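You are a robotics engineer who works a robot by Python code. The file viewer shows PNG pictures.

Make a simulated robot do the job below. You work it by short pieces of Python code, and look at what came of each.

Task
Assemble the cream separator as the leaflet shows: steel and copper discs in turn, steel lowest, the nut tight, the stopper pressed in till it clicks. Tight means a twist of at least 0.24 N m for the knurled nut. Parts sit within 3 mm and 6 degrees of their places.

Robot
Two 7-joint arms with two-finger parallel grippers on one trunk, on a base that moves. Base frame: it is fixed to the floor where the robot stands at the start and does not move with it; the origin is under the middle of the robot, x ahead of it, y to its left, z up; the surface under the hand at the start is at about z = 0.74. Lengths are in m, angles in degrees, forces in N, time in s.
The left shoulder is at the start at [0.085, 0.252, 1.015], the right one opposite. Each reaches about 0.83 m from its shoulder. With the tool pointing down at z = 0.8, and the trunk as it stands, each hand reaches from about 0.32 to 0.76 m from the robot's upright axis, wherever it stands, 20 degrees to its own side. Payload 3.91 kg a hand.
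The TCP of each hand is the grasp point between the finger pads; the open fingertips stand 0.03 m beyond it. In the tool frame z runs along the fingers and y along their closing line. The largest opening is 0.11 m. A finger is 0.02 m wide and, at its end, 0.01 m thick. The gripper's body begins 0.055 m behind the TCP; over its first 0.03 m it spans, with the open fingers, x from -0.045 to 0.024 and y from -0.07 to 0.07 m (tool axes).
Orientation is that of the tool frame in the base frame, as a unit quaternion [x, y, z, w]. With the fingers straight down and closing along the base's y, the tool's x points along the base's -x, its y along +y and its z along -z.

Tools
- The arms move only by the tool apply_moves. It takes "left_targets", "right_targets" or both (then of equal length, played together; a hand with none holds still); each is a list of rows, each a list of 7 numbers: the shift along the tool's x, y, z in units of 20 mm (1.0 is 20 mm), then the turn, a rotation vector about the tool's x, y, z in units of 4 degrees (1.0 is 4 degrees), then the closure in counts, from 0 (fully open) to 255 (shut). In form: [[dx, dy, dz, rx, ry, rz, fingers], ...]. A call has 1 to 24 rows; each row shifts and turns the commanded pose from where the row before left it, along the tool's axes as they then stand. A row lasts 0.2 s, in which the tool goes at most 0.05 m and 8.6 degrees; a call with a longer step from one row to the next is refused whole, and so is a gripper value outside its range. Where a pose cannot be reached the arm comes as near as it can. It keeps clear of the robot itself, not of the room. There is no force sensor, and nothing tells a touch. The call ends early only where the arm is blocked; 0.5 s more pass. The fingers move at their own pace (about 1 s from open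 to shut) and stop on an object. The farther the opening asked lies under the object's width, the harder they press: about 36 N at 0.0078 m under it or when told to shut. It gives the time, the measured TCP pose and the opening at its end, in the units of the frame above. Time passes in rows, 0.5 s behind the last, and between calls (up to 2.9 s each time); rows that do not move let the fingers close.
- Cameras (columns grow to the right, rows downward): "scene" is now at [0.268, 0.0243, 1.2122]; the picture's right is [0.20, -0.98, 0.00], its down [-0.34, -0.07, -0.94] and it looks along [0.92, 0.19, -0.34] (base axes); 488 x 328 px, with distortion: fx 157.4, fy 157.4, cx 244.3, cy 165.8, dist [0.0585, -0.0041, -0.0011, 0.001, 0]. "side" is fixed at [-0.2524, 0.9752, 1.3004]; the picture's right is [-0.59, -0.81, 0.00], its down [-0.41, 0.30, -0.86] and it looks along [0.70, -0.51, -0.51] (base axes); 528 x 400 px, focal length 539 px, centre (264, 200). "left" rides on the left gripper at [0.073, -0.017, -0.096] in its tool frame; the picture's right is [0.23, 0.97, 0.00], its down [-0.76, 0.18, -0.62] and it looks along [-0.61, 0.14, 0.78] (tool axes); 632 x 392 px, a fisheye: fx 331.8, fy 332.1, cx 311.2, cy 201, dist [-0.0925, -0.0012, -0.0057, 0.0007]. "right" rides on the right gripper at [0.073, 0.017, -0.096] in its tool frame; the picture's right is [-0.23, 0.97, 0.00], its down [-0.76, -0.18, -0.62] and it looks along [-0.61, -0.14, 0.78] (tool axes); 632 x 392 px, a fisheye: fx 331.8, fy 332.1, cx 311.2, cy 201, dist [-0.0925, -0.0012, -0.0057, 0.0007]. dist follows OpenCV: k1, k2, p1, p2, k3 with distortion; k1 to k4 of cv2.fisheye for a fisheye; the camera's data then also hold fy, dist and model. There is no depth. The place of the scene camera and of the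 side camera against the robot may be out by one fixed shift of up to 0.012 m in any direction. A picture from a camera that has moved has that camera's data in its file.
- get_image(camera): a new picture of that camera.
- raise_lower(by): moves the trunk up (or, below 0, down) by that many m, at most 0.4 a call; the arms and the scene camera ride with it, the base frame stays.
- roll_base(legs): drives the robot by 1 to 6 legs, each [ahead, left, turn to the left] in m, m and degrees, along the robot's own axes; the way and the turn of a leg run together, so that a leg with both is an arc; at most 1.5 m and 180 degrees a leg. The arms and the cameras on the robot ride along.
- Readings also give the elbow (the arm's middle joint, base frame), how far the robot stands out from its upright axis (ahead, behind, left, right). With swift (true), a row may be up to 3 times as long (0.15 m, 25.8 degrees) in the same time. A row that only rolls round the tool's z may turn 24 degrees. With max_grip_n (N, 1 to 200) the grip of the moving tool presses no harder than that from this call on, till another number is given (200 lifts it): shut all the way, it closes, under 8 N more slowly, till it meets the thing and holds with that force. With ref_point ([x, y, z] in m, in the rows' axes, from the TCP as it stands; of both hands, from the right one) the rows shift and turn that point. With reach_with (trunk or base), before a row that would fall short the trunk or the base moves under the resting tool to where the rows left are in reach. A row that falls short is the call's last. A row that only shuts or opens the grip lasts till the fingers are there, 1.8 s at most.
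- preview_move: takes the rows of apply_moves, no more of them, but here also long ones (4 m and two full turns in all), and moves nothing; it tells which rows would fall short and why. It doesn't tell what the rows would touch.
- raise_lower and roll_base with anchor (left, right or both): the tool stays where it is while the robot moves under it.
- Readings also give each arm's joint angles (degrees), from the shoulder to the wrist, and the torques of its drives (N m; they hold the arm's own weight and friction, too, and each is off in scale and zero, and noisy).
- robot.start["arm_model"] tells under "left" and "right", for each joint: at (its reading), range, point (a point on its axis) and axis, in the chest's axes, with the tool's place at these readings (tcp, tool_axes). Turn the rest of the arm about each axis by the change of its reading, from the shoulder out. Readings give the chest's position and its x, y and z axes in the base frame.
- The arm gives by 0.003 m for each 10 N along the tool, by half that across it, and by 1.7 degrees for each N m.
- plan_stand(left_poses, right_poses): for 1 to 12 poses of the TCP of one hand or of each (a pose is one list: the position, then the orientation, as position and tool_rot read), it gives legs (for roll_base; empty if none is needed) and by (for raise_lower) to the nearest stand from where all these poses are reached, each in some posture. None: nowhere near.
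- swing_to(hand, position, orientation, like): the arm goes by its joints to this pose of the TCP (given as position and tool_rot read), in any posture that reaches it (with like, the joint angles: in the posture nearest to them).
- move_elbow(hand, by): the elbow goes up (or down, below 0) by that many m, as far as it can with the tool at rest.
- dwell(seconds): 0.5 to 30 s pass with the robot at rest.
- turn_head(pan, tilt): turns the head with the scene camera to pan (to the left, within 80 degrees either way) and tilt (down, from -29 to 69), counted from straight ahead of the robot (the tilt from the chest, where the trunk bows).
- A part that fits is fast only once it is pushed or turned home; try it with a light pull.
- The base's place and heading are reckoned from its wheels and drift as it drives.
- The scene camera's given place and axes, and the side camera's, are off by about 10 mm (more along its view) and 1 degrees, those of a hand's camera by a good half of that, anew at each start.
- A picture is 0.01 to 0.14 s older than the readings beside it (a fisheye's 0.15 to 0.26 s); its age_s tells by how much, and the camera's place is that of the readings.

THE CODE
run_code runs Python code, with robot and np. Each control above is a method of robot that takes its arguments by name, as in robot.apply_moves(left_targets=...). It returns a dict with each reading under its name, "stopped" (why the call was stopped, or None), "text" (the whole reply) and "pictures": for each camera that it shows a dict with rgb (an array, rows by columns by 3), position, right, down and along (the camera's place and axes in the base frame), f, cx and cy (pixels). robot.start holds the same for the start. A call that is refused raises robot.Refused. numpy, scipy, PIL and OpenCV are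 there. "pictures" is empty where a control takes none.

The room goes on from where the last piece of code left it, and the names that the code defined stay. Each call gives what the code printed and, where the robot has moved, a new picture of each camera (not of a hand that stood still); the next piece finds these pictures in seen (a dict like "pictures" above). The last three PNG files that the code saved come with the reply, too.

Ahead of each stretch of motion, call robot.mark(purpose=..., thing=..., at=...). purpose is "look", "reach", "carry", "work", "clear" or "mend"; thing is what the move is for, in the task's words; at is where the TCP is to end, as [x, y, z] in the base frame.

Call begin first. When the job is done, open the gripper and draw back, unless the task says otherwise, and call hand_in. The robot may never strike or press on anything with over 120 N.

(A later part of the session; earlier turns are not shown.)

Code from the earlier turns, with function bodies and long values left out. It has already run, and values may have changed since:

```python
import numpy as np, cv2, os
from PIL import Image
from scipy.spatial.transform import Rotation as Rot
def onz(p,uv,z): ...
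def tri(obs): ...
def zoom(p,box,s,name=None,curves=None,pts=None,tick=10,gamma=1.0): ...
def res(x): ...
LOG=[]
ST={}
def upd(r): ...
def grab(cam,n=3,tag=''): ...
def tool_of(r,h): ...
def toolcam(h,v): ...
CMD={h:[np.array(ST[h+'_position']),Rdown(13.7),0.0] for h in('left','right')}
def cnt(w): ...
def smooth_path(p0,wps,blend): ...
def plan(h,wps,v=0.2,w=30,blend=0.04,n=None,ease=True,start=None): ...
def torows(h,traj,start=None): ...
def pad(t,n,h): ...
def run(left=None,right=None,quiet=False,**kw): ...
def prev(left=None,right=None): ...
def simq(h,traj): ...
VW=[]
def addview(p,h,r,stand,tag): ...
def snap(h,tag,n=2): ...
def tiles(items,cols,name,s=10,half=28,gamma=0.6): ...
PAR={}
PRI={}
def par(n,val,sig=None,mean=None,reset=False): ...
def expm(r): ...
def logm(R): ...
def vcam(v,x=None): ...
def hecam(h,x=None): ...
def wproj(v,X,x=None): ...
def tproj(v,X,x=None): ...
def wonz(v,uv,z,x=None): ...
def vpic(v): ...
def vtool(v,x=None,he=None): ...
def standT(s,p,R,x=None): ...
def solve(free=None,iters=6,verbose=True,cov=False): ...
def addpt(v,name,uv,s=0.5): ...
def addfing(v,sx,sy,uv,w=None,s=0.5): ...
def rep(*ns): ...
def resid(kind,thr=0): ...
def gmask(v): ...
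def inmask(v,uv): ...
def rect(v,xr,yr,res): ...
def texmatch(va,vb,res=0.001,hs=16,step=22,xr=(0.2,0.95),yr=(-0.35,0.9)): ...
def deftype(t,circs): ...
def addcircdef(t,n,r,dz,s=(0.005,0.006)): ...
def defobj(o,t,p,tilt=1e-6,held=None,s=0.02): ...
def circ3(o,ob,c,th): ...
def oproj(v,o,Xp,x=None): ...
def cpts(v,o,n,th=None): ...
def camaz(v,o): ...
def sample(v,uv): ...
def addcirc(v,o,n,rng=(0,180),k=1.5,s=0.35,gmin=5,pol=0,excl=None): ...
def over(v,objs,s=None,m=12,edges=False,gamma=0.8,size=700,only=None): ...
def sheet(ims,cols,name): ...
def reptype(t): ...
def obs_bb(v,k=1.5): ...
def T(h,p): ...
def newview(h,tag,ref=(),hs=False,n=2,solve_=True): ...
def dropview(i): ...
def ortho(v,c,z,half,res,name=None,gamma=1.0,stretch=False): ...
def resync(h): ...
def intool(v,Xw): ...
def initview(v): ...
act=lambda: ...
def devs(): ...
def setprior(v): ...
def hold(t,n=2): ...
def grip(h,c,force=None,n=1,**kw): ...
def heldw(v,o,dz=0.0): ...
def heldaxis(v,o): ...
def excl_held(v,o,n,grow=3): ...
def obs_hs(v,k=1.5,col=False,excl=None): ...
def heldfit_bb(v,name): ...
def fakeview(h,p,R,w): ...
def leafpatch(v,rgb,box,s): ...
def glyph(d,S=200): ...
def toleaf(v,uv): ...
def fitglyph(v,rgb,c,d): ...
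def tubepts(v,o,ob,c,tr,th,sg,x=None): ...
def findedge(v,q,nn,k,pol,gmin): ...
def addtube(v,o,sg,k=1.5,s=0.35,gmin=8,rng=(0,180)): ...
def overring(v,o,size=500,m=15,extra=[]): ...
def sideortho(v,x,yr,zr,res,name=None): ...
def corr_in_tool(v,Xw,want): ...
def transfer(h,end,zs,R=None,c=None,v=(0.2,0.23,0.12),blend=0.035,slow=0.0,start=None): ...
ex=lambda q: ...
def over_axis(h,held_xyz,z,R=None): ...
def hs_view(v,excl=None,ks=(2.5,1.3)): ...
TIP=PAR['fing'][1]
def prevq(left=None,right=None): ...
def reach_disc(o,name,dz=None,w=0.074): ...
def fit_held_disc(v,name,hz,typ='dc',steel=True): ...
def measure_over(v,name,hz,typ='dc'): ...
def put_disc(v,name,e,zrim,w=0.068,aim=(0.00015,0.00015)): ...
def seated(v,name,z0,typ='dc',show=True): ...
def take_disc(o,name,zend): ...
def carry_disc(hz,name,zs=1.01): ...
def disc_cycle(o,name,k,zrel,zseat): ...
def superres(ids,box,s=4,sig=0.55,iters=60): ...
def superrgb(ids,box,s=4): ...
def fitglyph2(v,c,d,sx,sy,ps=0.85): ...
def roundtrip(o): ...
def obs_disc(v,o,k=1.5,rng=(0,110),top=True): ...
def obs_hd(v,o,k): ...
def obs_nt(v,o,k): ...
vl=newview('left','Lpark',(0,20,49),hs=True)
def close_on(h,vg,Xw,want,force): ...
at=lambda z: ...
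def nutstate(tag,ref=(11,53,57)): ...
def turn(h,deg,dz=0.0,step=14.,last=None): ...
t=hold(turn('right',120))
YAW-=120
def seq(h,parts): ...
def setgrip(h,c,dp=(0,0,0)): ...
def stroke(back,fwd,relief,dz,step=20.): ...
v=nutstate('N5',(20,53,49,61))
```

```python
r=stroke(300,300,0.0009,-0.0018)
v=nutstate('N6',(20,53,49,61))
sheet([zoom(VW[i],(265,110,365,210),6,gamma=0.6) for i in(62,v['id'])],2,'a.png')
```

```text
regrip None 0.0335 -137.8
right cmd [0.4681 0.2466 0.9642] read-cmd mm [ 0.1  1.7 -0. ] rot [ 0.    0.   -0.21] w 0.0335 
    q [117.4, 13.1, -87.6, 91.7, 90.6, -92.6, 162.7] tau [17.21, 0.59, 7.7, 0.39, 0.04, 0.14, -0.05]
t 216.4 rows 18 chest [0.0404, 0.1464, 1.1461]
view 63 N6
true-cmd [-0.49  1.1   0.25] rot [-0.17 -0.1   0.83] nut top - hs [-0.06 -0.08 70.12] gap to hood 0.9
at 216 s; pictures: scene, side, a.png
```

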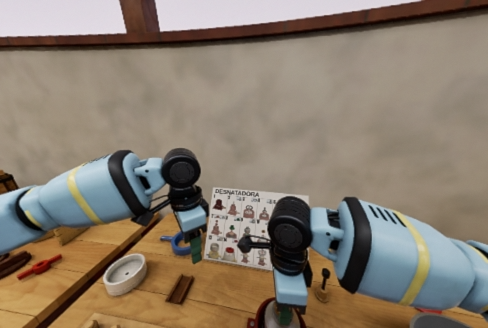

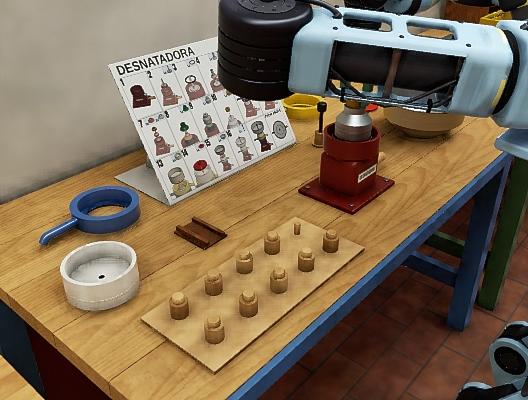

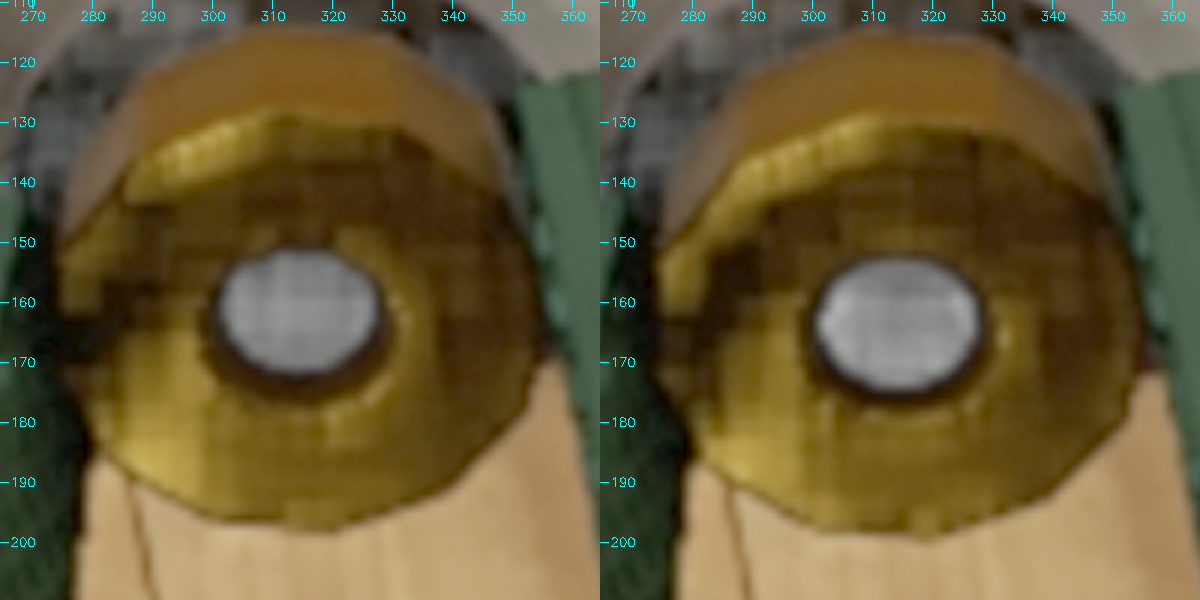

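```python
base7=np.mean([l['right_joint torques'][6] for l in LOG if 'right_joint torques' in l][:-8]); sd7=np.std([l['right_joint torques'][6] for l in LOG if 'right_joint torques' in l][:-8]); print(base7,sd7)
r=stroke(300,120,0.0,-0.0008,step=16.); done=120
def tq(): return ST['right_joint torques'][6]-base7
def lagz(): return np.degrees((tool_of(ST,'right')[1]*CMD['right'][1].inv()).as_rotvec())[2]
print(done,round(tq(),2),round(lagz(),2))
while tq()<0.15 and done<300:
    r=run(right=turn('right',45,dz=-0.00022,step=12.),quiet=True); done+=45; print(done,round(tq(),2),round(lagz(),2),ST['right_grip_width'],ST['right_joint angles'][6],r['stopped'])
    if r['stopped'] or ST['right_grip_width']>0.0339: break
```

```text
-0.093 0.03179622619116929
regrip None 0.0332 -137.5
right cmd [0.4681 0.2466 0.9634] read-cmd mm [ 0.7  1.4 -0.8] rot [-0.03  0.16  0.04] w 0.0333 
    q [117.0, 13.1, -86.4, 91.7, 90.2, -93.5, -17.6] tau [18.01, 0.8, 9.29, -0.01, -0.02, 0.03, -0.1]
t 223.6 rows 11 chest [0.0415, 0.1473, 1.142]
120 -0.01 0.04
165 -0.01 -0.07 0.0333 27.3 None
210 0.03 -0.19 0.0333 72.5 None
255 0.04 -0.07 0.0333 117.5 None
300 0.01 0.04 0.0333 162.4 None
at 229 s; pictures: scene, side
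```

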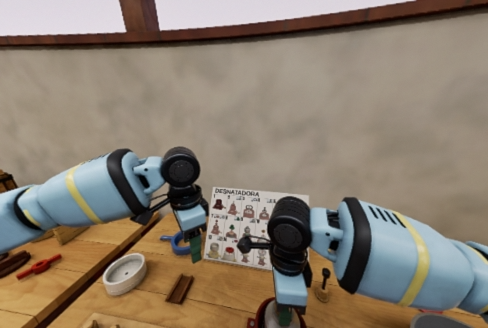

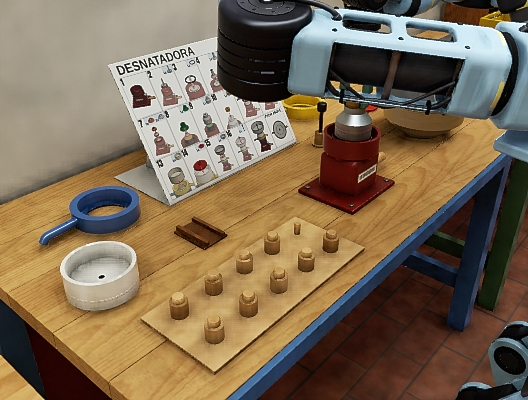

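```python
v=nutstate('N7',(20,53,49,61))
sheet([zoom(VW[i],(265,110,365,210),5,gamma=0.6) for i in(61,63,v['id'])],3,'a.png')
vl3=grab('left',2); vl3d=dict(vl); vl3d['rgb']=vl3['rgb']; vl3d.pop('f32',None)
sheet([zoom(VW[63],(215,0,415,200),3.75,gamma=0.7),zoom(v,(215,0,415,200),3.75,gamma=0.7)],2,'b.png')
zoom(vl3d,(50,130,170,250),7,'c.png',gamma=0.7,curves=[cpts(vl3d,'hds','to')])
```

```text
view 64 N7
true-cmd [-0.19  1.44 -0.5 ] rot [-0.14  0.27  0.11] nut top - hs [ 0.12  0.26 67.69] gap to hood -1.5
at 229 s; pictures: a.png, b.png, c.png
```

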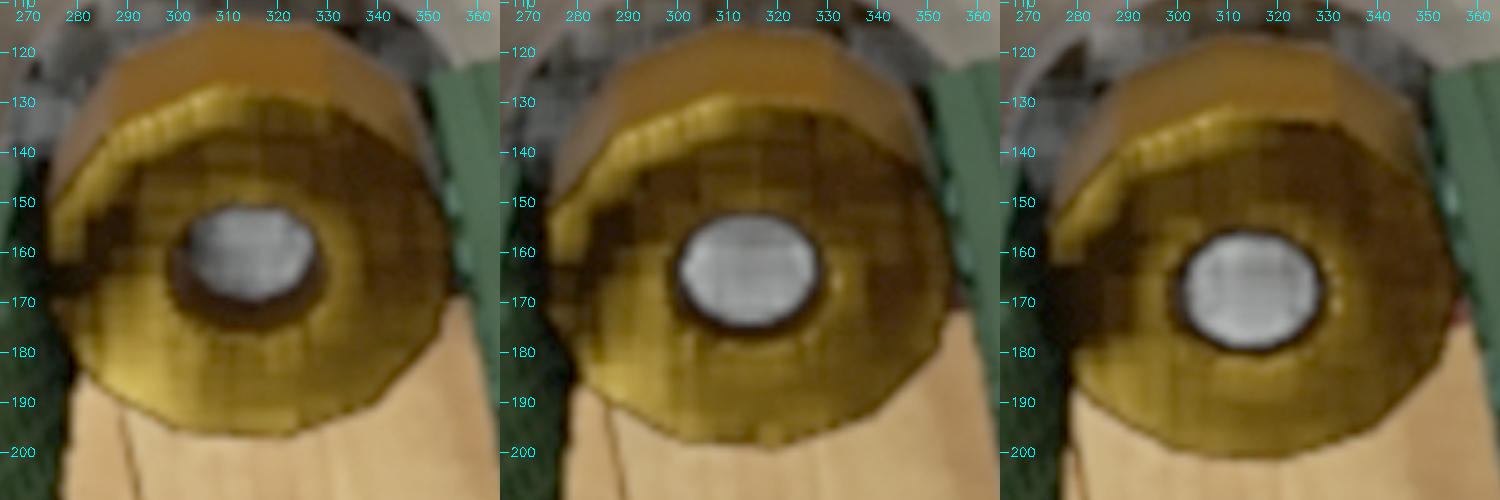

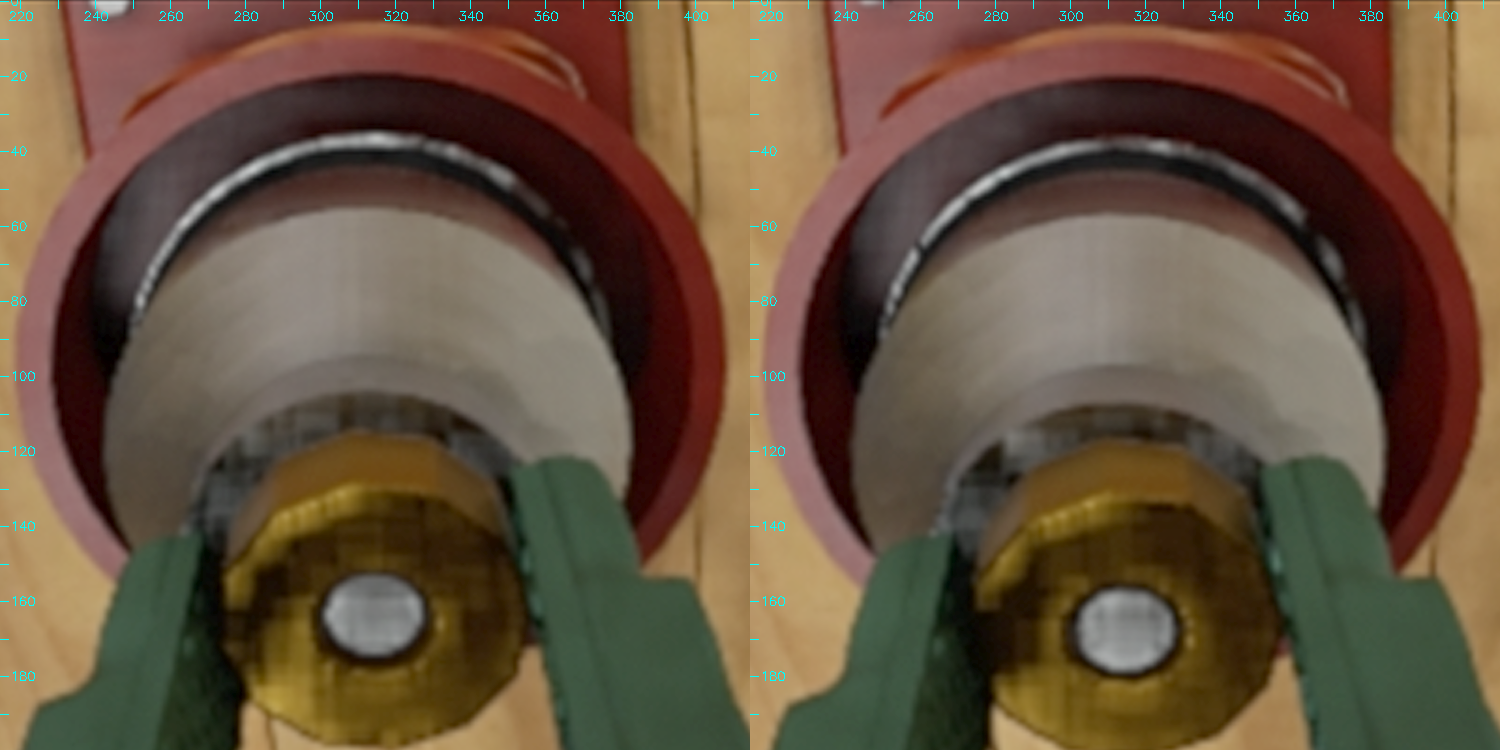

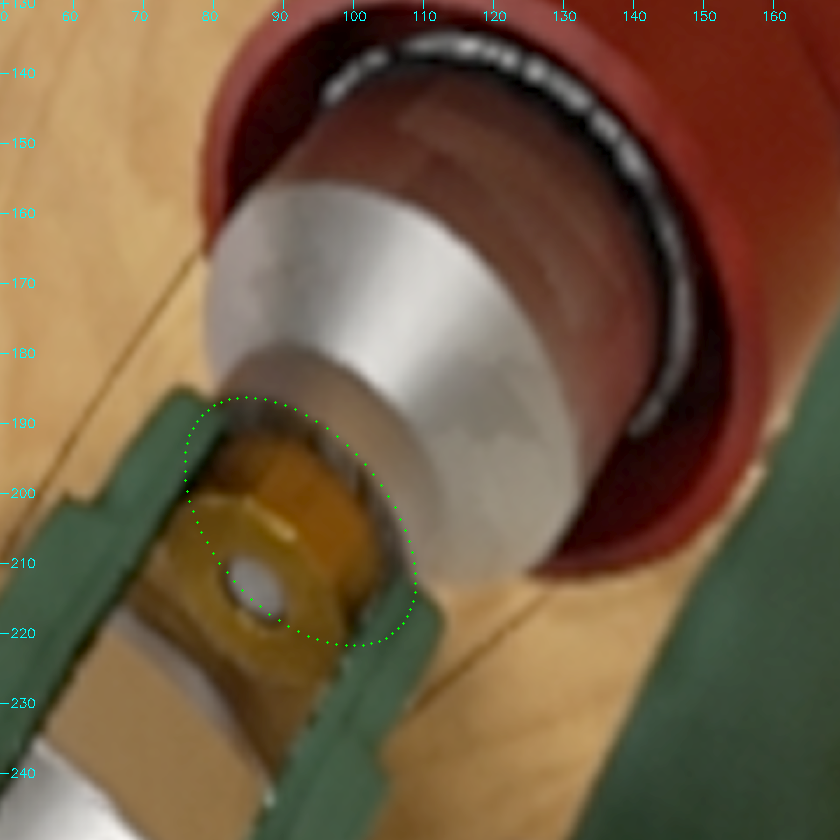

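```python
def nutz(v,z0):
    o='nw%d'%v['id']; defobj(o,'nt',np.r_[PAR['o_hs'][:2],z0],s=0.003); PRI['o_'+o][1][:2]=0.0001
    for k in(4,2.5,1.5): m=[addcirc(v,o,'to',(100,180),k,gmin=4,s=0.6),addcirc(v,o,'ti',(0,180),k,pol=(1,1,-0.3),gmin=3)]; solve(free=['o_'+o],verbose=False)
    print(v['tag'],m,'nut top',round(PAR['o_'+o][2]*1000,2),'tool',round(vtool(v)[0][2]*1000,2),'tips',round((vtool(v)[0][2]-TIP)*1000,2),'gap',round((PAR['o_'+o][2]-0.0131-PAR['o_hds'][2])*1000,2)); return o
os_=[nutz(VW[i],z) for i,z in((59,0.9493),(60,0.9488),(61,0.948),(62,0.947),(63,0.946),(64,0.945))]
print(PAR['o_hds'],PAR['o_bbs'][2]+0.079)
sheet([over(VW[i],[o],size=480,m=6,only=('to','ti')) for i,o in zip(range(59,65),os_)],3,'a.png')
```

```text
N2 [27, 16] nut top 949.62 tool 969.31 tips 938.96 gap 6.1
N3 [0, 28] nut top 949.22 tool 968.76 tips 938.41 gap 5.7
N4 [22, 15] nut top 947.98 tool 967.79 tips 937.45 gap 4.46
N5 [22, 14] nut top 948.34 tool 966.33 tips 935.98 gap 4.82
N6 [11, 14] nut top 945.57 tool 964.45 tips 934.11 gap 2.05
N7 [10, 18] nut top 944.44 tool 962.02 tips 931.68 gap 0.92
[ 0.4675  0.2469  0.9304 -0.0038  0.0028] 0.945247176363174
at 229 s; pictures: a.png
```

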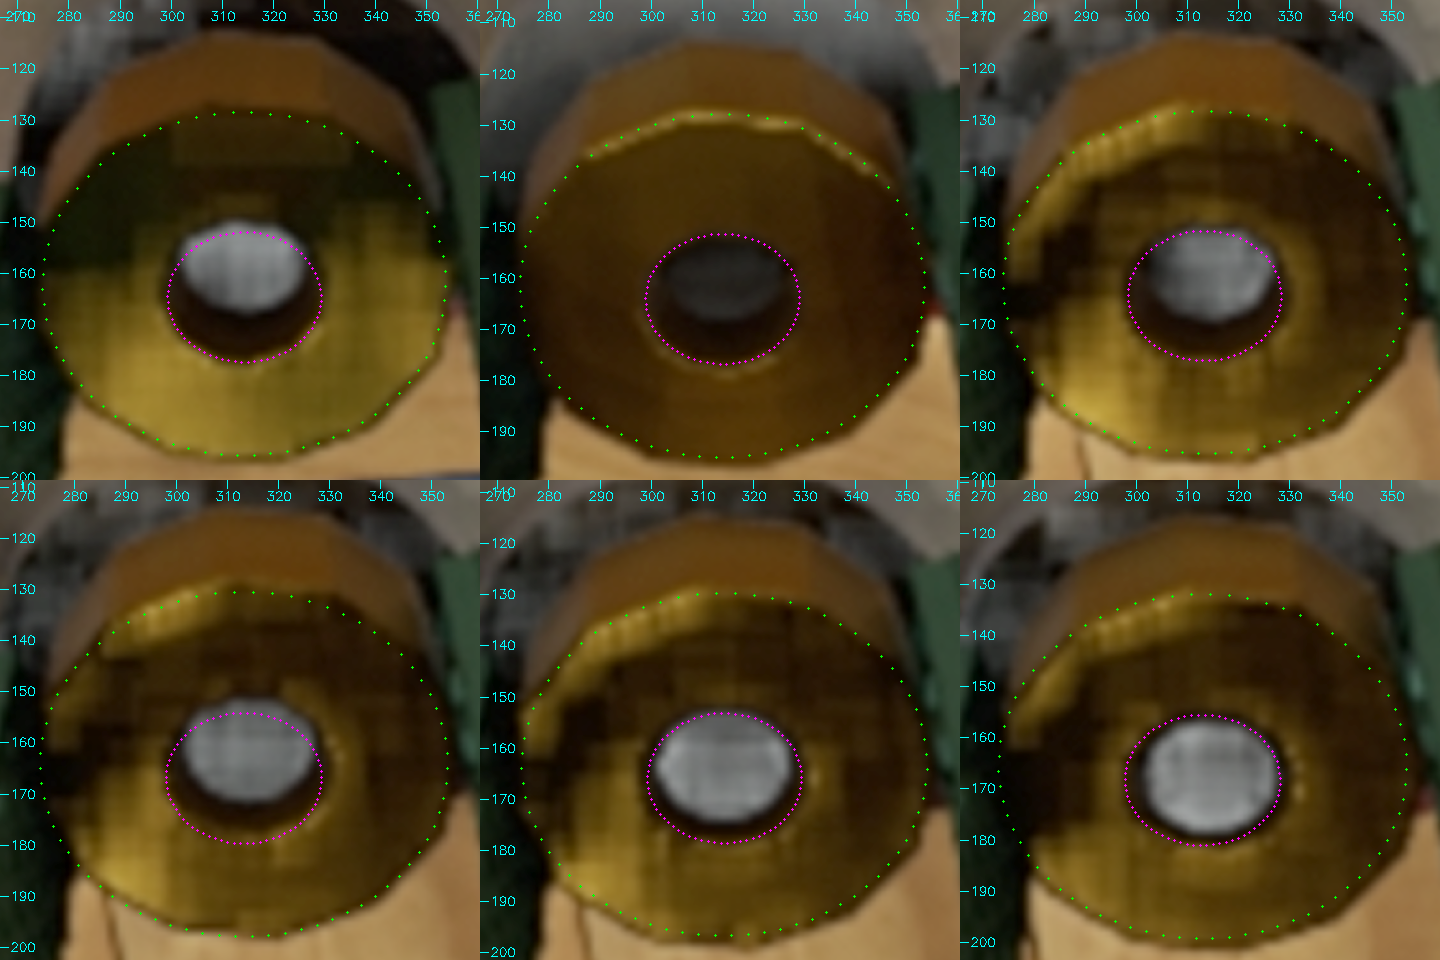

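```python
r=stroke(300,60,0.0012,-0.0003,step=14.); done=60
print(done,round(tq(),2),round(lagz(),2))
while tq()<0.12 and done<300:
    r=run(right=turn('right',48,dz=-0.0002,step=12.),quiet=True); done+=48; print(done,round(tq(),2),round(lagz(),2),ST['right_grip_width'],ST['right_joint angles'][6],r['stopped'])
    if r['stopped'] or ST['right_grip_width']>0.0339: break
```

```text
regrip None 0.0333 -137.8
right cmd [0.4681 0.2466 0.9634] read-cmd mm [1.  1.9 0.4] rot [-0.09  0.24 -0.21] w 0.0333 
    q [116.9, 13.0, -86.0, 91.6, 90.1, -94.0, -77.6] tau [18.13, 0.6, 9.14, 0.66, -0.02, 0.04, -0.12]
t 235.4 rows 8 chest [0.0419, 0.1488, 1.1402]
60 -0.03 -0.21
108 0.01 0.0 0.0333 -29.7 None
156 0.03 0.06 0.0332 18.2 None
204 0.03 0.02 0.0332 66.3 None
252 -0.08 0.1 0.0332 114.2 None
300 0.13 0.2 0.0335 162.2 None
at 243 s; pictures: scene, side
```

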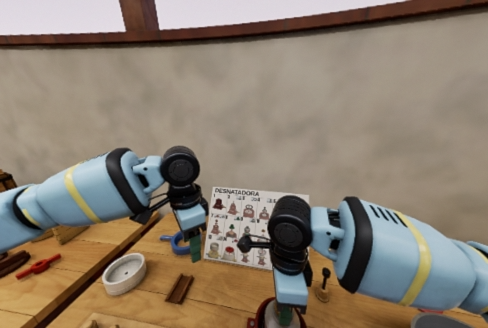

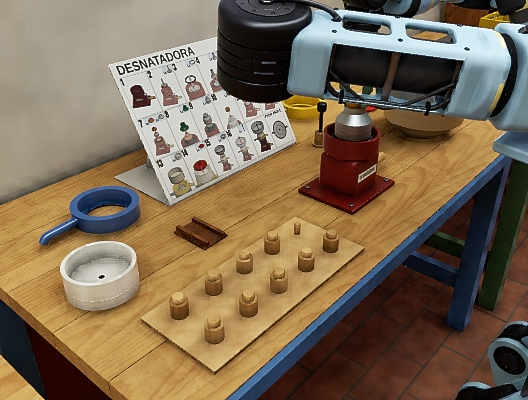

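```python
v=nutstate('N8',(20,53,49,61)); nutz(v,0.9432)
sheet([zoom(VW[i],(265,110,365,210),6,gamma=0.6) for i in(64,v['id'])],2,'a.png')
print([ (l['right_joint torques'][6],l['right_joint angles'][6]) for l in LOG[-14:] if 'right_joint torques' in l])
```

```text
view 65 N8
true-cmd [-0.79  5.3   0.33] rot [-0.04  0.28  0.83] nut top - hs [-0.48  4.16 68.42] gap to hood -0.8
N8 [11, 8] nut top 942.76 tool 962.75 tips 932.41 gap -0.76
[(-0.05, 162.7), (-0.1, -137.5), (-0.1, -17.6), (-0.1, 27.3), (-0.06, 72.5), (-0.05, 117.5), (-0.08, 162.4), (-0.13, -137.8), (-0.12, -77.6), (-0.08, -29.7), (-0.06, 18.2), (-0.06, 66.3), (-0.17, 114.2), (0.04, 162.2)]
at 243 s; pictures: a.png
```

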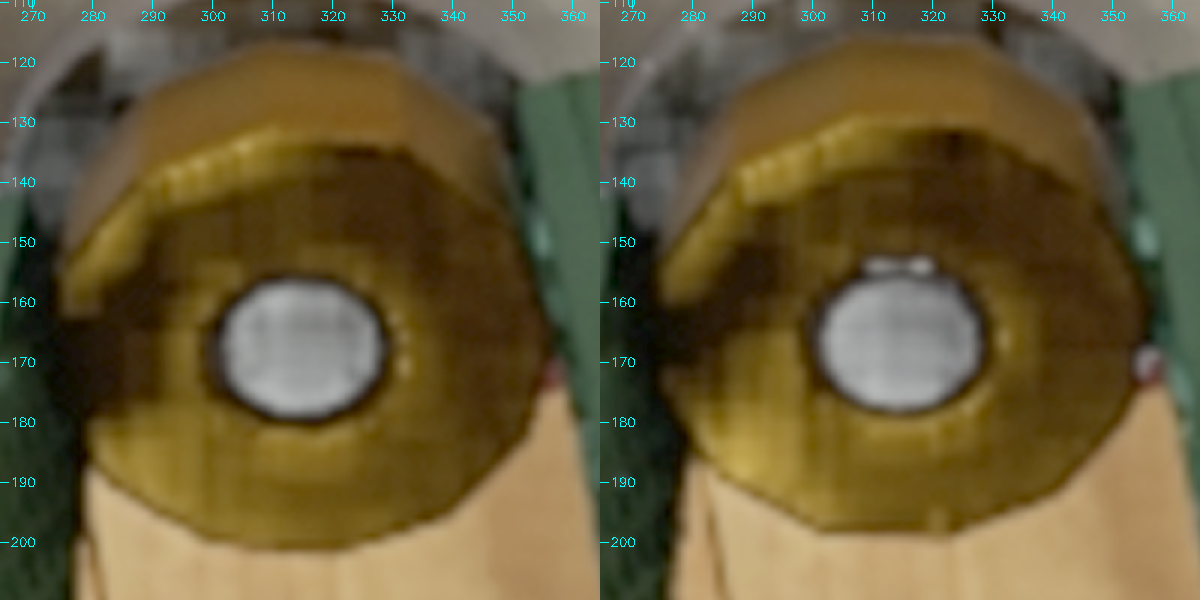

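```python
r=stroke(150,20,0.0,0.0,step=7.); done=20
print(done,round(tq(),2),round(lagz(),2),ST['right_grip_width'])
while tq()<0.38 and done<140:
    r=run(right=turn('right',15,step=6.),quiet=True); done+=15; print(done,round(tq(),2),round(lagz(),2),ST['right_grip_width'],ST['right_joint angles'][6],r['stopped'])
    if r['stopped'] or ST['right_grip_width']>0.0341: break
```

```text
regrip None 0.0334 12.2
right cmd [0.4681 0.2466 0.9624] read-cmd mm [-0.9  1.  -0. ] rot [0.   0.   0.26] w 0.0322 
    q [116.2, 12.9, -86.2, 91.7, 89.5, -93.8, 32.2] tau [17.22, -0.16, 8.95, 0.25, 0.16, 0.02, 0.19]
t 248.3 rows 6 chest [0.0407, 0.1481, 1.1455]
20 0.28 0.26 0.0322
35 0.33 0.8 0.0322 46.5 None
50 0.24 0.63 0.0333 61.8 None
65 0.0 0.29 0.033 77.1 None
80 0.25 0.34 0.0336 91.9 None
95 0.07 0.05 0.0329 107.3 None
110 0.23 0.57 0.0331 121.9 None
125 0.03 0.08 0.033 137.5 None
140 0.25 0.51 0.0334 151.9 None
at 258 s; pictures: scene, right, side
```

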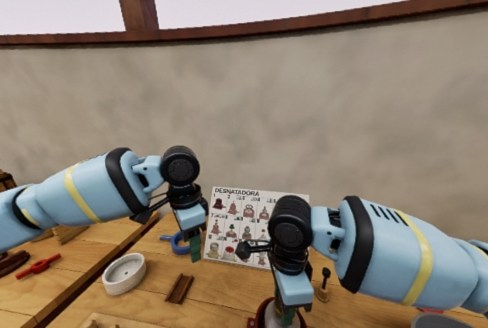

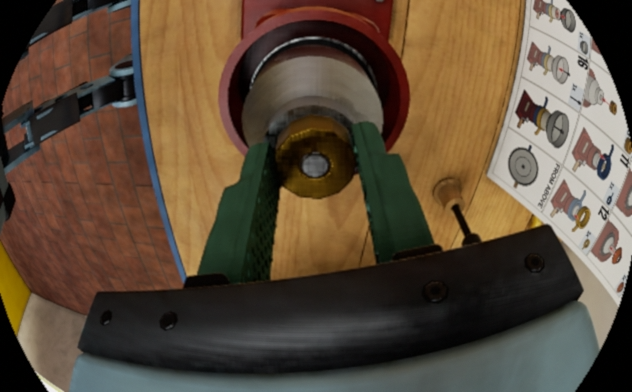

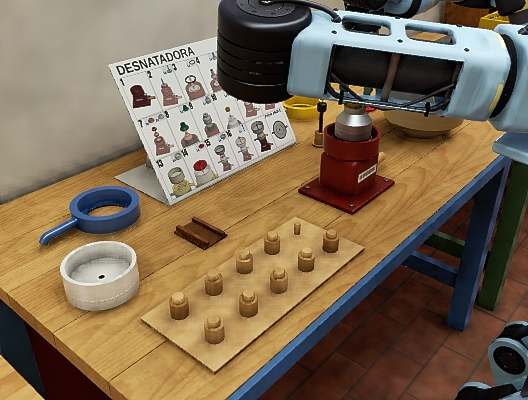

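```python
r=run(right=turn('right',14,step=4.),max_grip_n=32); print(round(tq(),2),round(lagz(),2),ST['right_grip_width'])
va=grab('right',2); sheet([zoom(seen['right'],(265,110,365,210),6,gamma=0.6),zoom(va,(265,110,365,210),6,gamma=0.6)],2,'a.png')
```

```text
right cmd [0.4681 0.2466 0.9624] read-cmd mm [-1.   1.8 -0.2] rot [-0.09  0.07  0.35] w 0.0328 
    q [117.7, 13.1, -86.9, 91.9, 90.5, -93.2, 166.2] tau [17.81, 0.14, 9.3, 0.0, -0.09, 0.02, 0.03]
t 259.7 rows 5 chest [0.0405, 0.1476, 1.1408]
0.12 0.35 0.0328
at 260 s; pictures: scene, right, side, a.png
```

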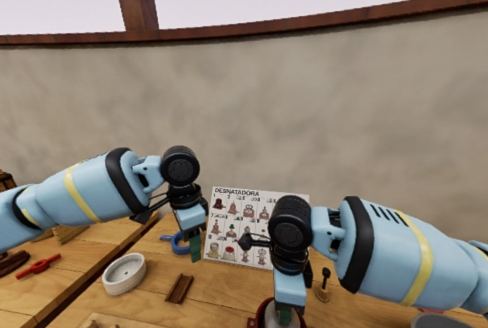

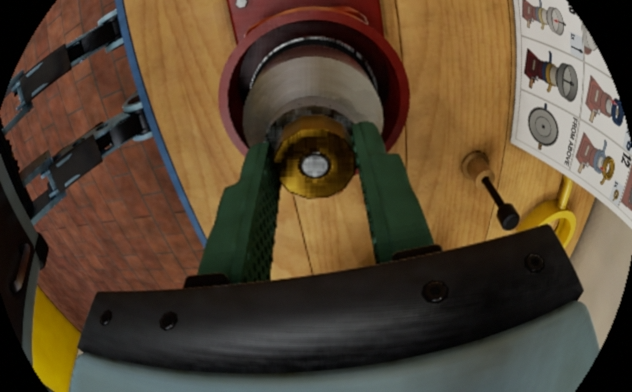

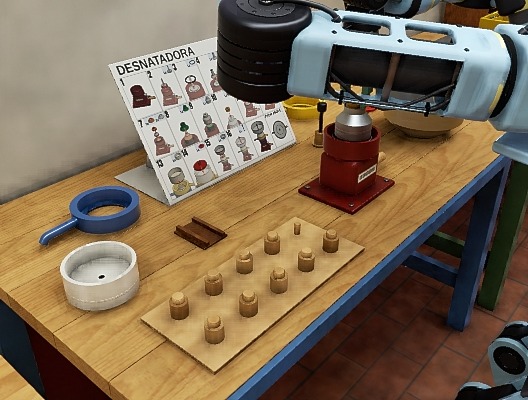

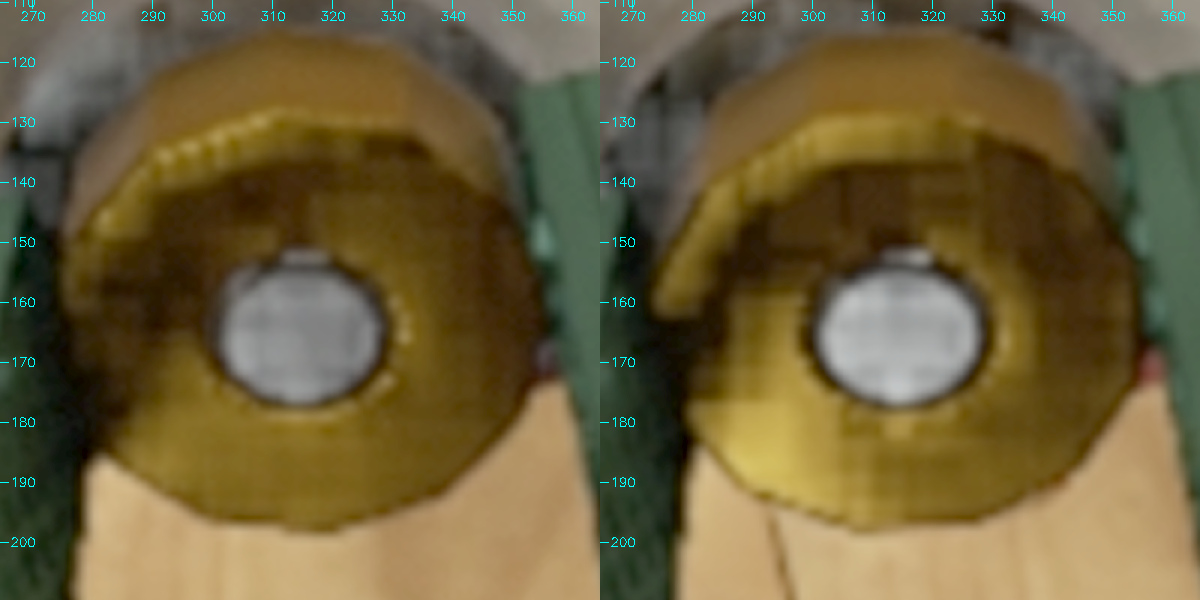

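```python
r=stroke(53,6,0.0,0.0,step=2.); print(round(tq(),2),round(lagz(),2),ST['right_grip_width'])
```

```text
regrip None 0.0322 113.3
right cmd [0.4681 0.2466 0.9624] read-cmd mm [-0.4  2.8  0.1] rot [-0.11  0.03  0.76] w 0.0322 
    q [116.4, 13.0, -86.7, 91.6, 89.7, -93.3, 118.6] tau [17.9, 0.41, 9.02, -0.36, 0.18, 0.08, 0.34]
t 263.5 rows 6 chest [0.0405, 0.1476, 1.1444]
0.43 0.76 0.0322
at 264 s; pictures: scene, right, side
```

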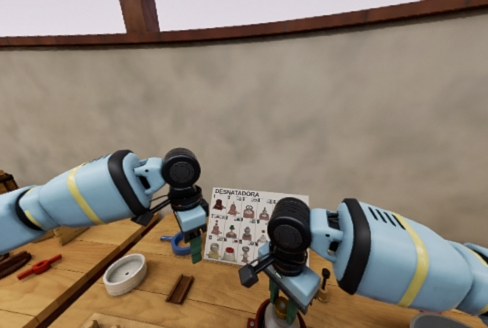

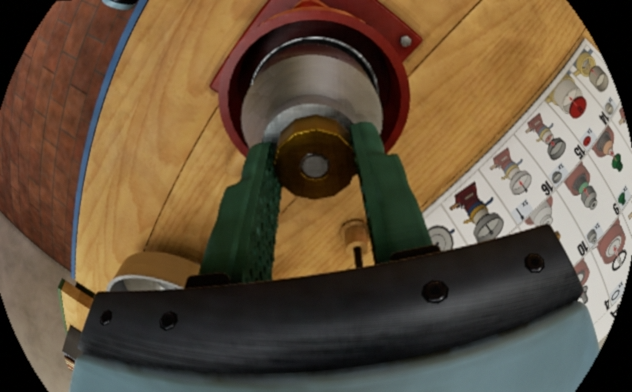

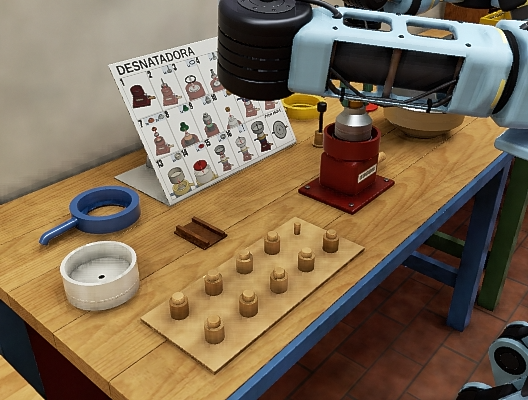

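```python
dropview(65)
def T3(obs): 
    Xp,e=tri([(vpic(VW[i]),np.array(uv,float)) for i,uv in obs]); print(Xp,e); return Xp
bl=T3([(14,(340.5,187)),(51,(505,148)),(2,(103.5,200.7)),(0,(393,267))])
yl=T3([(53,(99,212)),(55,(77,244)),(2,(302,100.5))])
deftype('bl',dict(to=(0.058,0),ti=(0.045,0),bo=(0.058,-0.028),hi=(0.04,-0.024))); defobj('bl','bl',bl,s=0.01)
deftype('yl',dict(to=(0.058,0),ti=(0.045,0),bo=(0.058,-0.028),hi=(0.035,-0.024))); defobj('yl','yl',yl,s=0.01)
deftype('cp',dict(to=(0.058,0),ti=(0.051,0),bo=(0.058,-0.055),fl=(0.051,-0.028))); defobj('cp','cp',np.r_[PAR['p_cuphole'][:2],0.795],s=0.01)
print(PAR['p_cuphole'],PAR['p_float'],PAR['p_tankboss'])
sheet([over(VW[i],['bl'],size=500,m=25) for i in(14,51,2)]+[over(VW[i],['yl'],size=500,m=25) for i in(53,55,11)]+[over(VW[i],['cp'],size=500,m=10) for i in(14,3,2)],3,'a.png')
```

```text
[0.6504 0.7126 0.7721] [array([-1.4,  0.1]), array([3.6, 2.4]), array([2.8, 2.6]), array([0.1, 0.4])]
[0.8514 0.0575 0.7831] [array([-1.6,  0.9]), array([1.6, 3.4]), array([1.6, 1.9])]
[0.4471 0.8015 0.7653] [ 0.8069 -0.1312  0.767 ] [ 0.5871 -0.1298  0.7646]
at 264 s; pictures: a.png
```

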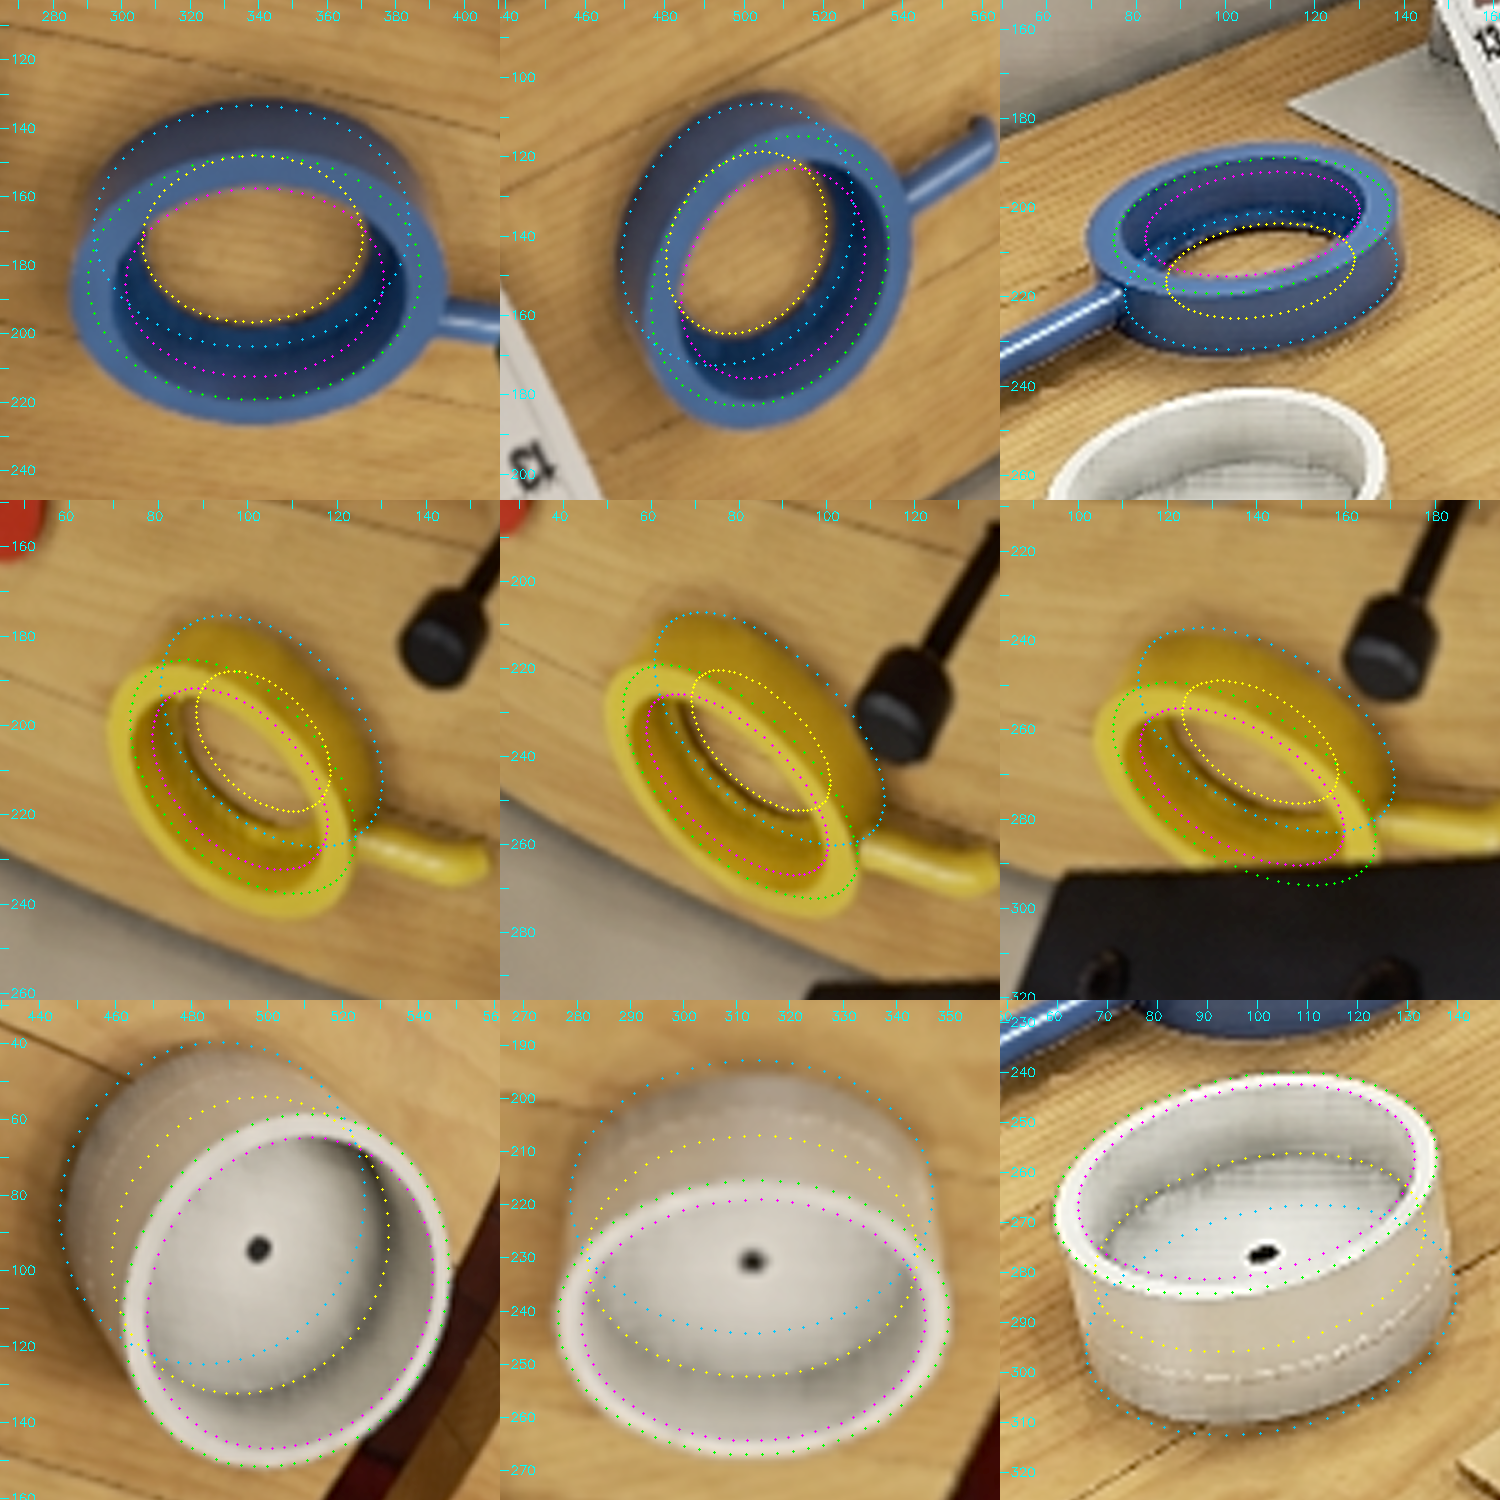

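```python
deftype('bl',dict(to=(0.065,0),ti=(0.052,0),bo=(0.065,-0.026),hi=(0.041,-0.028))); defobj('bl','bl',bl+[0.002,0.002,0.003],s=0.01)
def obs_ring(v,o,k,col):
    return [addcirc(v,o,'to',(95,180),k,pol=col),addcirc(v,o,'ti',(95,180),k,pol=1,gmin=3),addcirc(v,o,'bo',(0,60),k,pol=col),addcirc(v,o,'hi',(135,180),k,pol=tuple(-np.array(col)))]
def cpar(t): return [n for n in PAR if n.startswith('c_%s_'%t)]
for k in(3.5,2.5,1.5,1.2):
    m=[obs_ring(VW[i],'bl',k,(1,0.5,-0.6)) for i in(14,51,0,2)]; solve(free=['o_bl']+cpar('bl'),verbose=False)
print(m); rep('o_bl',*cpar('bl'))
deftype('yl',{n:tuple(PAR['c_bl_'+n]) for n in('to','ti','bo','hi')}); defobj('yl','yl',np.r_[onz(vpic(VW[53]),np.array([96.5,214.5]),PAR['o_bl'][2])],s=0.01)
for k in(3.5,2.5,1.5,1.2):
    m=[[addcirc(VW[i],'yl','to',(95,180),k,pol=(-0.3,-0.6,1)),addcirc(VW[i],'yl','ti',(95,180),k,pol=1,gmin=3),addcirc(VW[i],'yl','to',(0,50),k,pol=-1,gmin=3) if False else 0,addcirc(VW[i],'yl','bo',(0,60),k,pol=(0,0,1))] for i in(53,55,11,60,4)]; solve(free=['o_yl']+cpar('yl'),verbose=False)
print(m); rep('o_yl',*cpar('yl'))
deftype('cp',dict(to=(0.058,0),ti=(0.051,0),bo=(0.055,-0.055),fl=(0.051,-0.029),ln=(0.058,-0.038)))
for k in(2,1.3):
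    m=[[addcirc(VW[i],'cp','to',(0,180),k,pol=-1),addcirc(VW[i],'cp','ti',(100,180),k,pol=1),addcirc(VW[i],'cp','bo',(0,55),k,pol=(0,-0.3,-1),gmin=3)] for i in(14,3,0,2,16,51)]; solve(free=['o_cp']+cpar('cp'),verbose=False)
print(m); rep('o_cp',*cpar('cp'))
sheet([over(VW[i],['bl'],size=500,m=12) for i in(14,51,2)]+[over(VW[i],['yl'],size=500,m=12) for i in(53,55,4)]+[over(VW[i],['cp'],size=500,m=10) for i in(14,16,2)],3,'a.png')
```

```text
[[44, 37, 31, 17], [33, 27, 25, 13], [24, 21, 18, 11], [25, 21, 19, 9]]
o_bl [652.36 715.66 775.94  -0.    -0.  ] +- [0.19 0.12 0.34 0.   0.  ]
c_bl_to [65.73  0.  ] +- [0.31 0.  ]
c_bl_ti [51.55  0.19] +- [0.25 0.43]
c_bl_bo [ 65.63 -30.06] +- [0.27 0.47]
c_bl_hi [ 46.2 -35.9] +- [0.63 0.69]
[[25, 21, 0, 13], [27, 21, 0, 8], [7, 5, 0, 12], [27, 21, 0, 18], [0, 0, 0, 12]]
o_yl [874.32  48.04 776.91  -0.     0.  ] +- [1.21 0.44 0.82 0.   0.  ]
c_yl_to [65.21  0.  ] +- [0.39 0.  ]
c_yl_ti [51.16 -0.24] +- [0.36 0.45]
c_yl_bo [ 60.18 -39.54] +- [0.58 0.6 ]
c_yl_hi [ 46.2 -35.9] +- [4.99 5.99]
[[92, 37, 26], [65, 25, 18], [37, 17, 14], [63, 25, 18], [59, 20, 21], [29, 8, 10]]
o_cp [447.12 801.65 795.35   0.    -0.  ] +- [0.07 0.1  0.1  0.   0.  ]
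c_cp_to [58.22 -0.  ] +- [0.07 0.  ]
c_cp_ti [51.36 -0.01] +- [0.16 0.16]
c_cp_bo [ 57.62 -49.56] +- [0.2  0.25]
c_cp_fl [ 51. -29.] +- [4.99 5.99]
c_cp_ln [ 58. -38.] +- [4.99 5.99]
at 264 s; pictures: a.png
```

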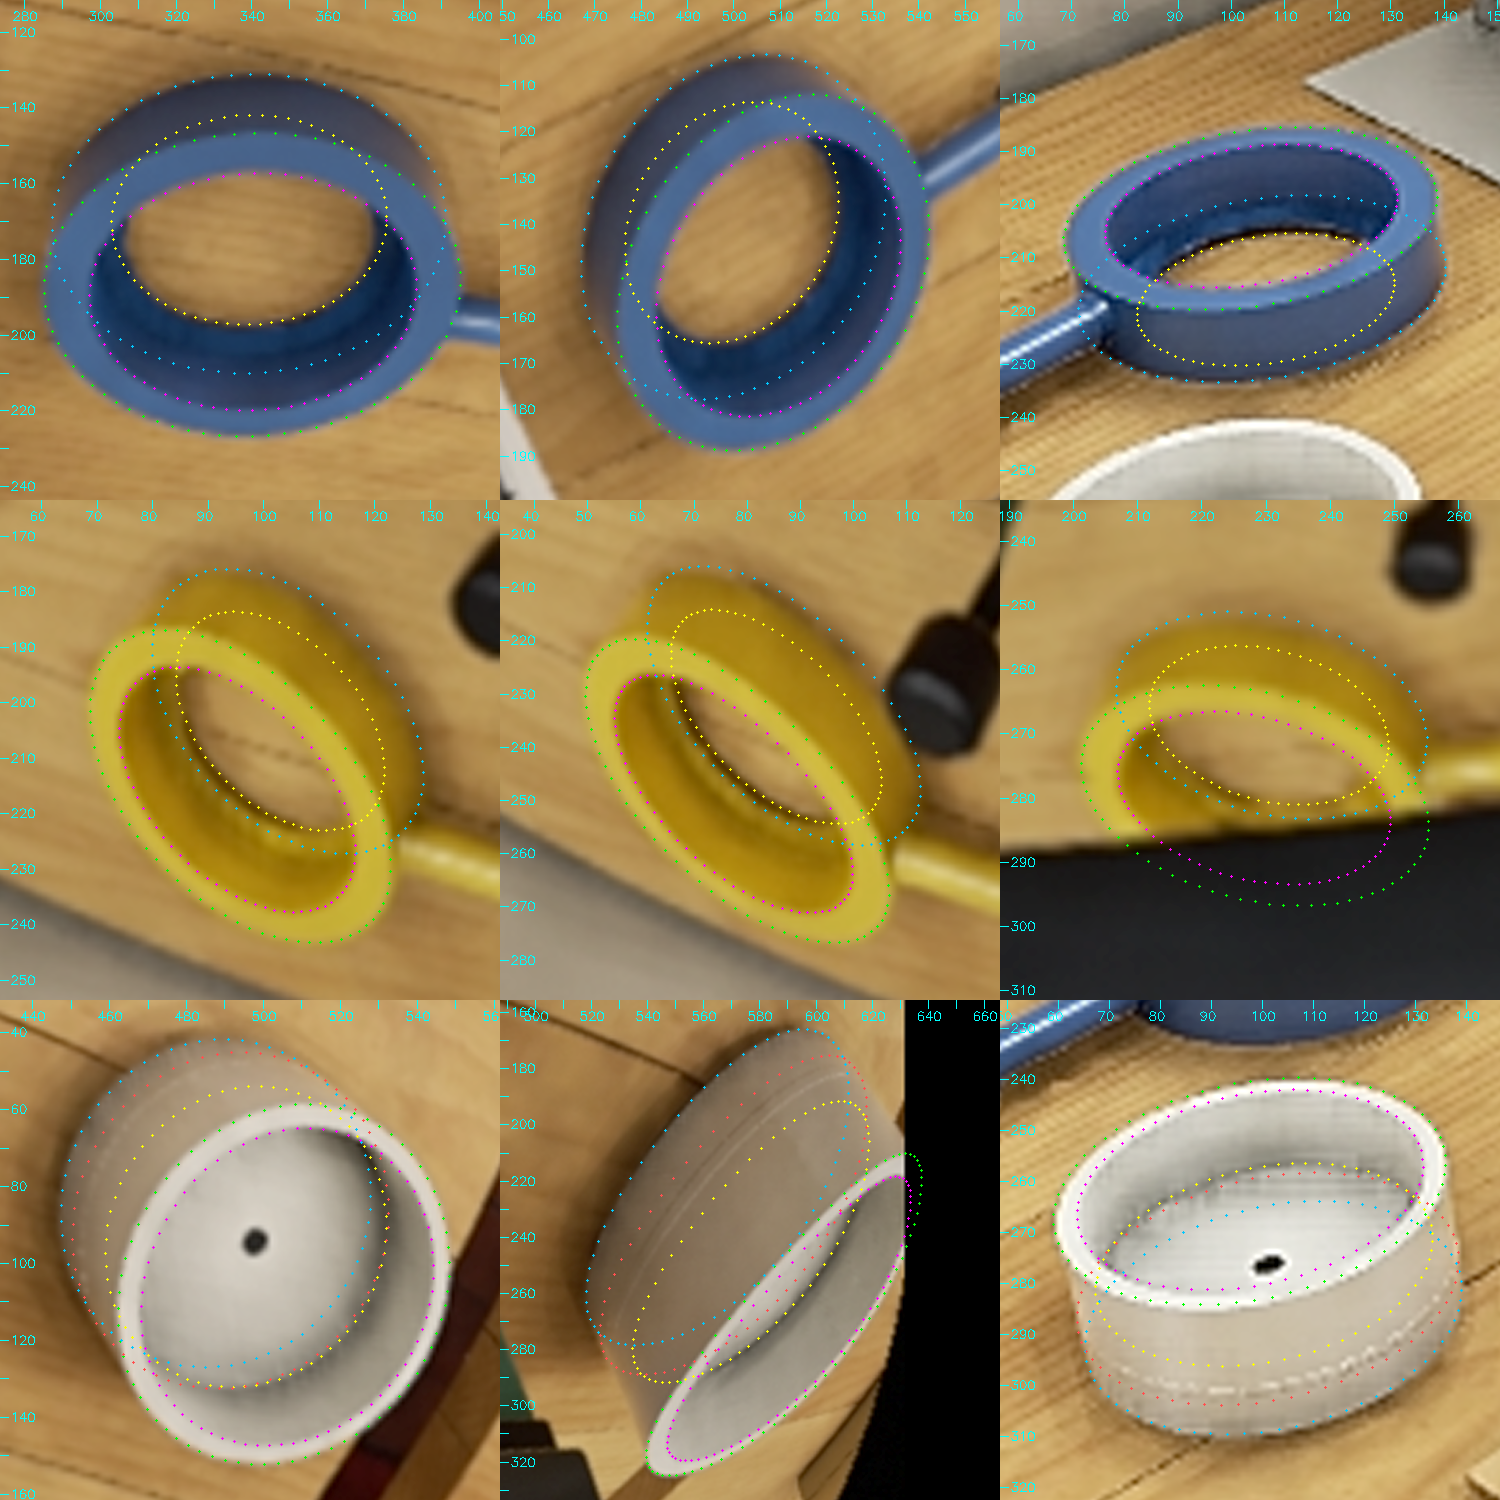

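```python
sc=grab('scene',3); sd=grab('side',3)
Image.fromarray(cv2.resize(sc['rgb'],None,fx=3,fy=3,interpolation=cv2.INTER_CUBIC)).save('a.png')
Image.fromarray(cv2.resize(sd['rgb'],None,fx=2.6,fy=2.6,interpolation=cv2.INTER_CUBIC)).save('b.png')
im=leafpatch(VW[3],VW[3]['rgb'],(0,0,1500,1068),1); Image.fromarray(im).save('c.png')
```

```text
at 264 s; pictures: a.png, b.png, c.png
```

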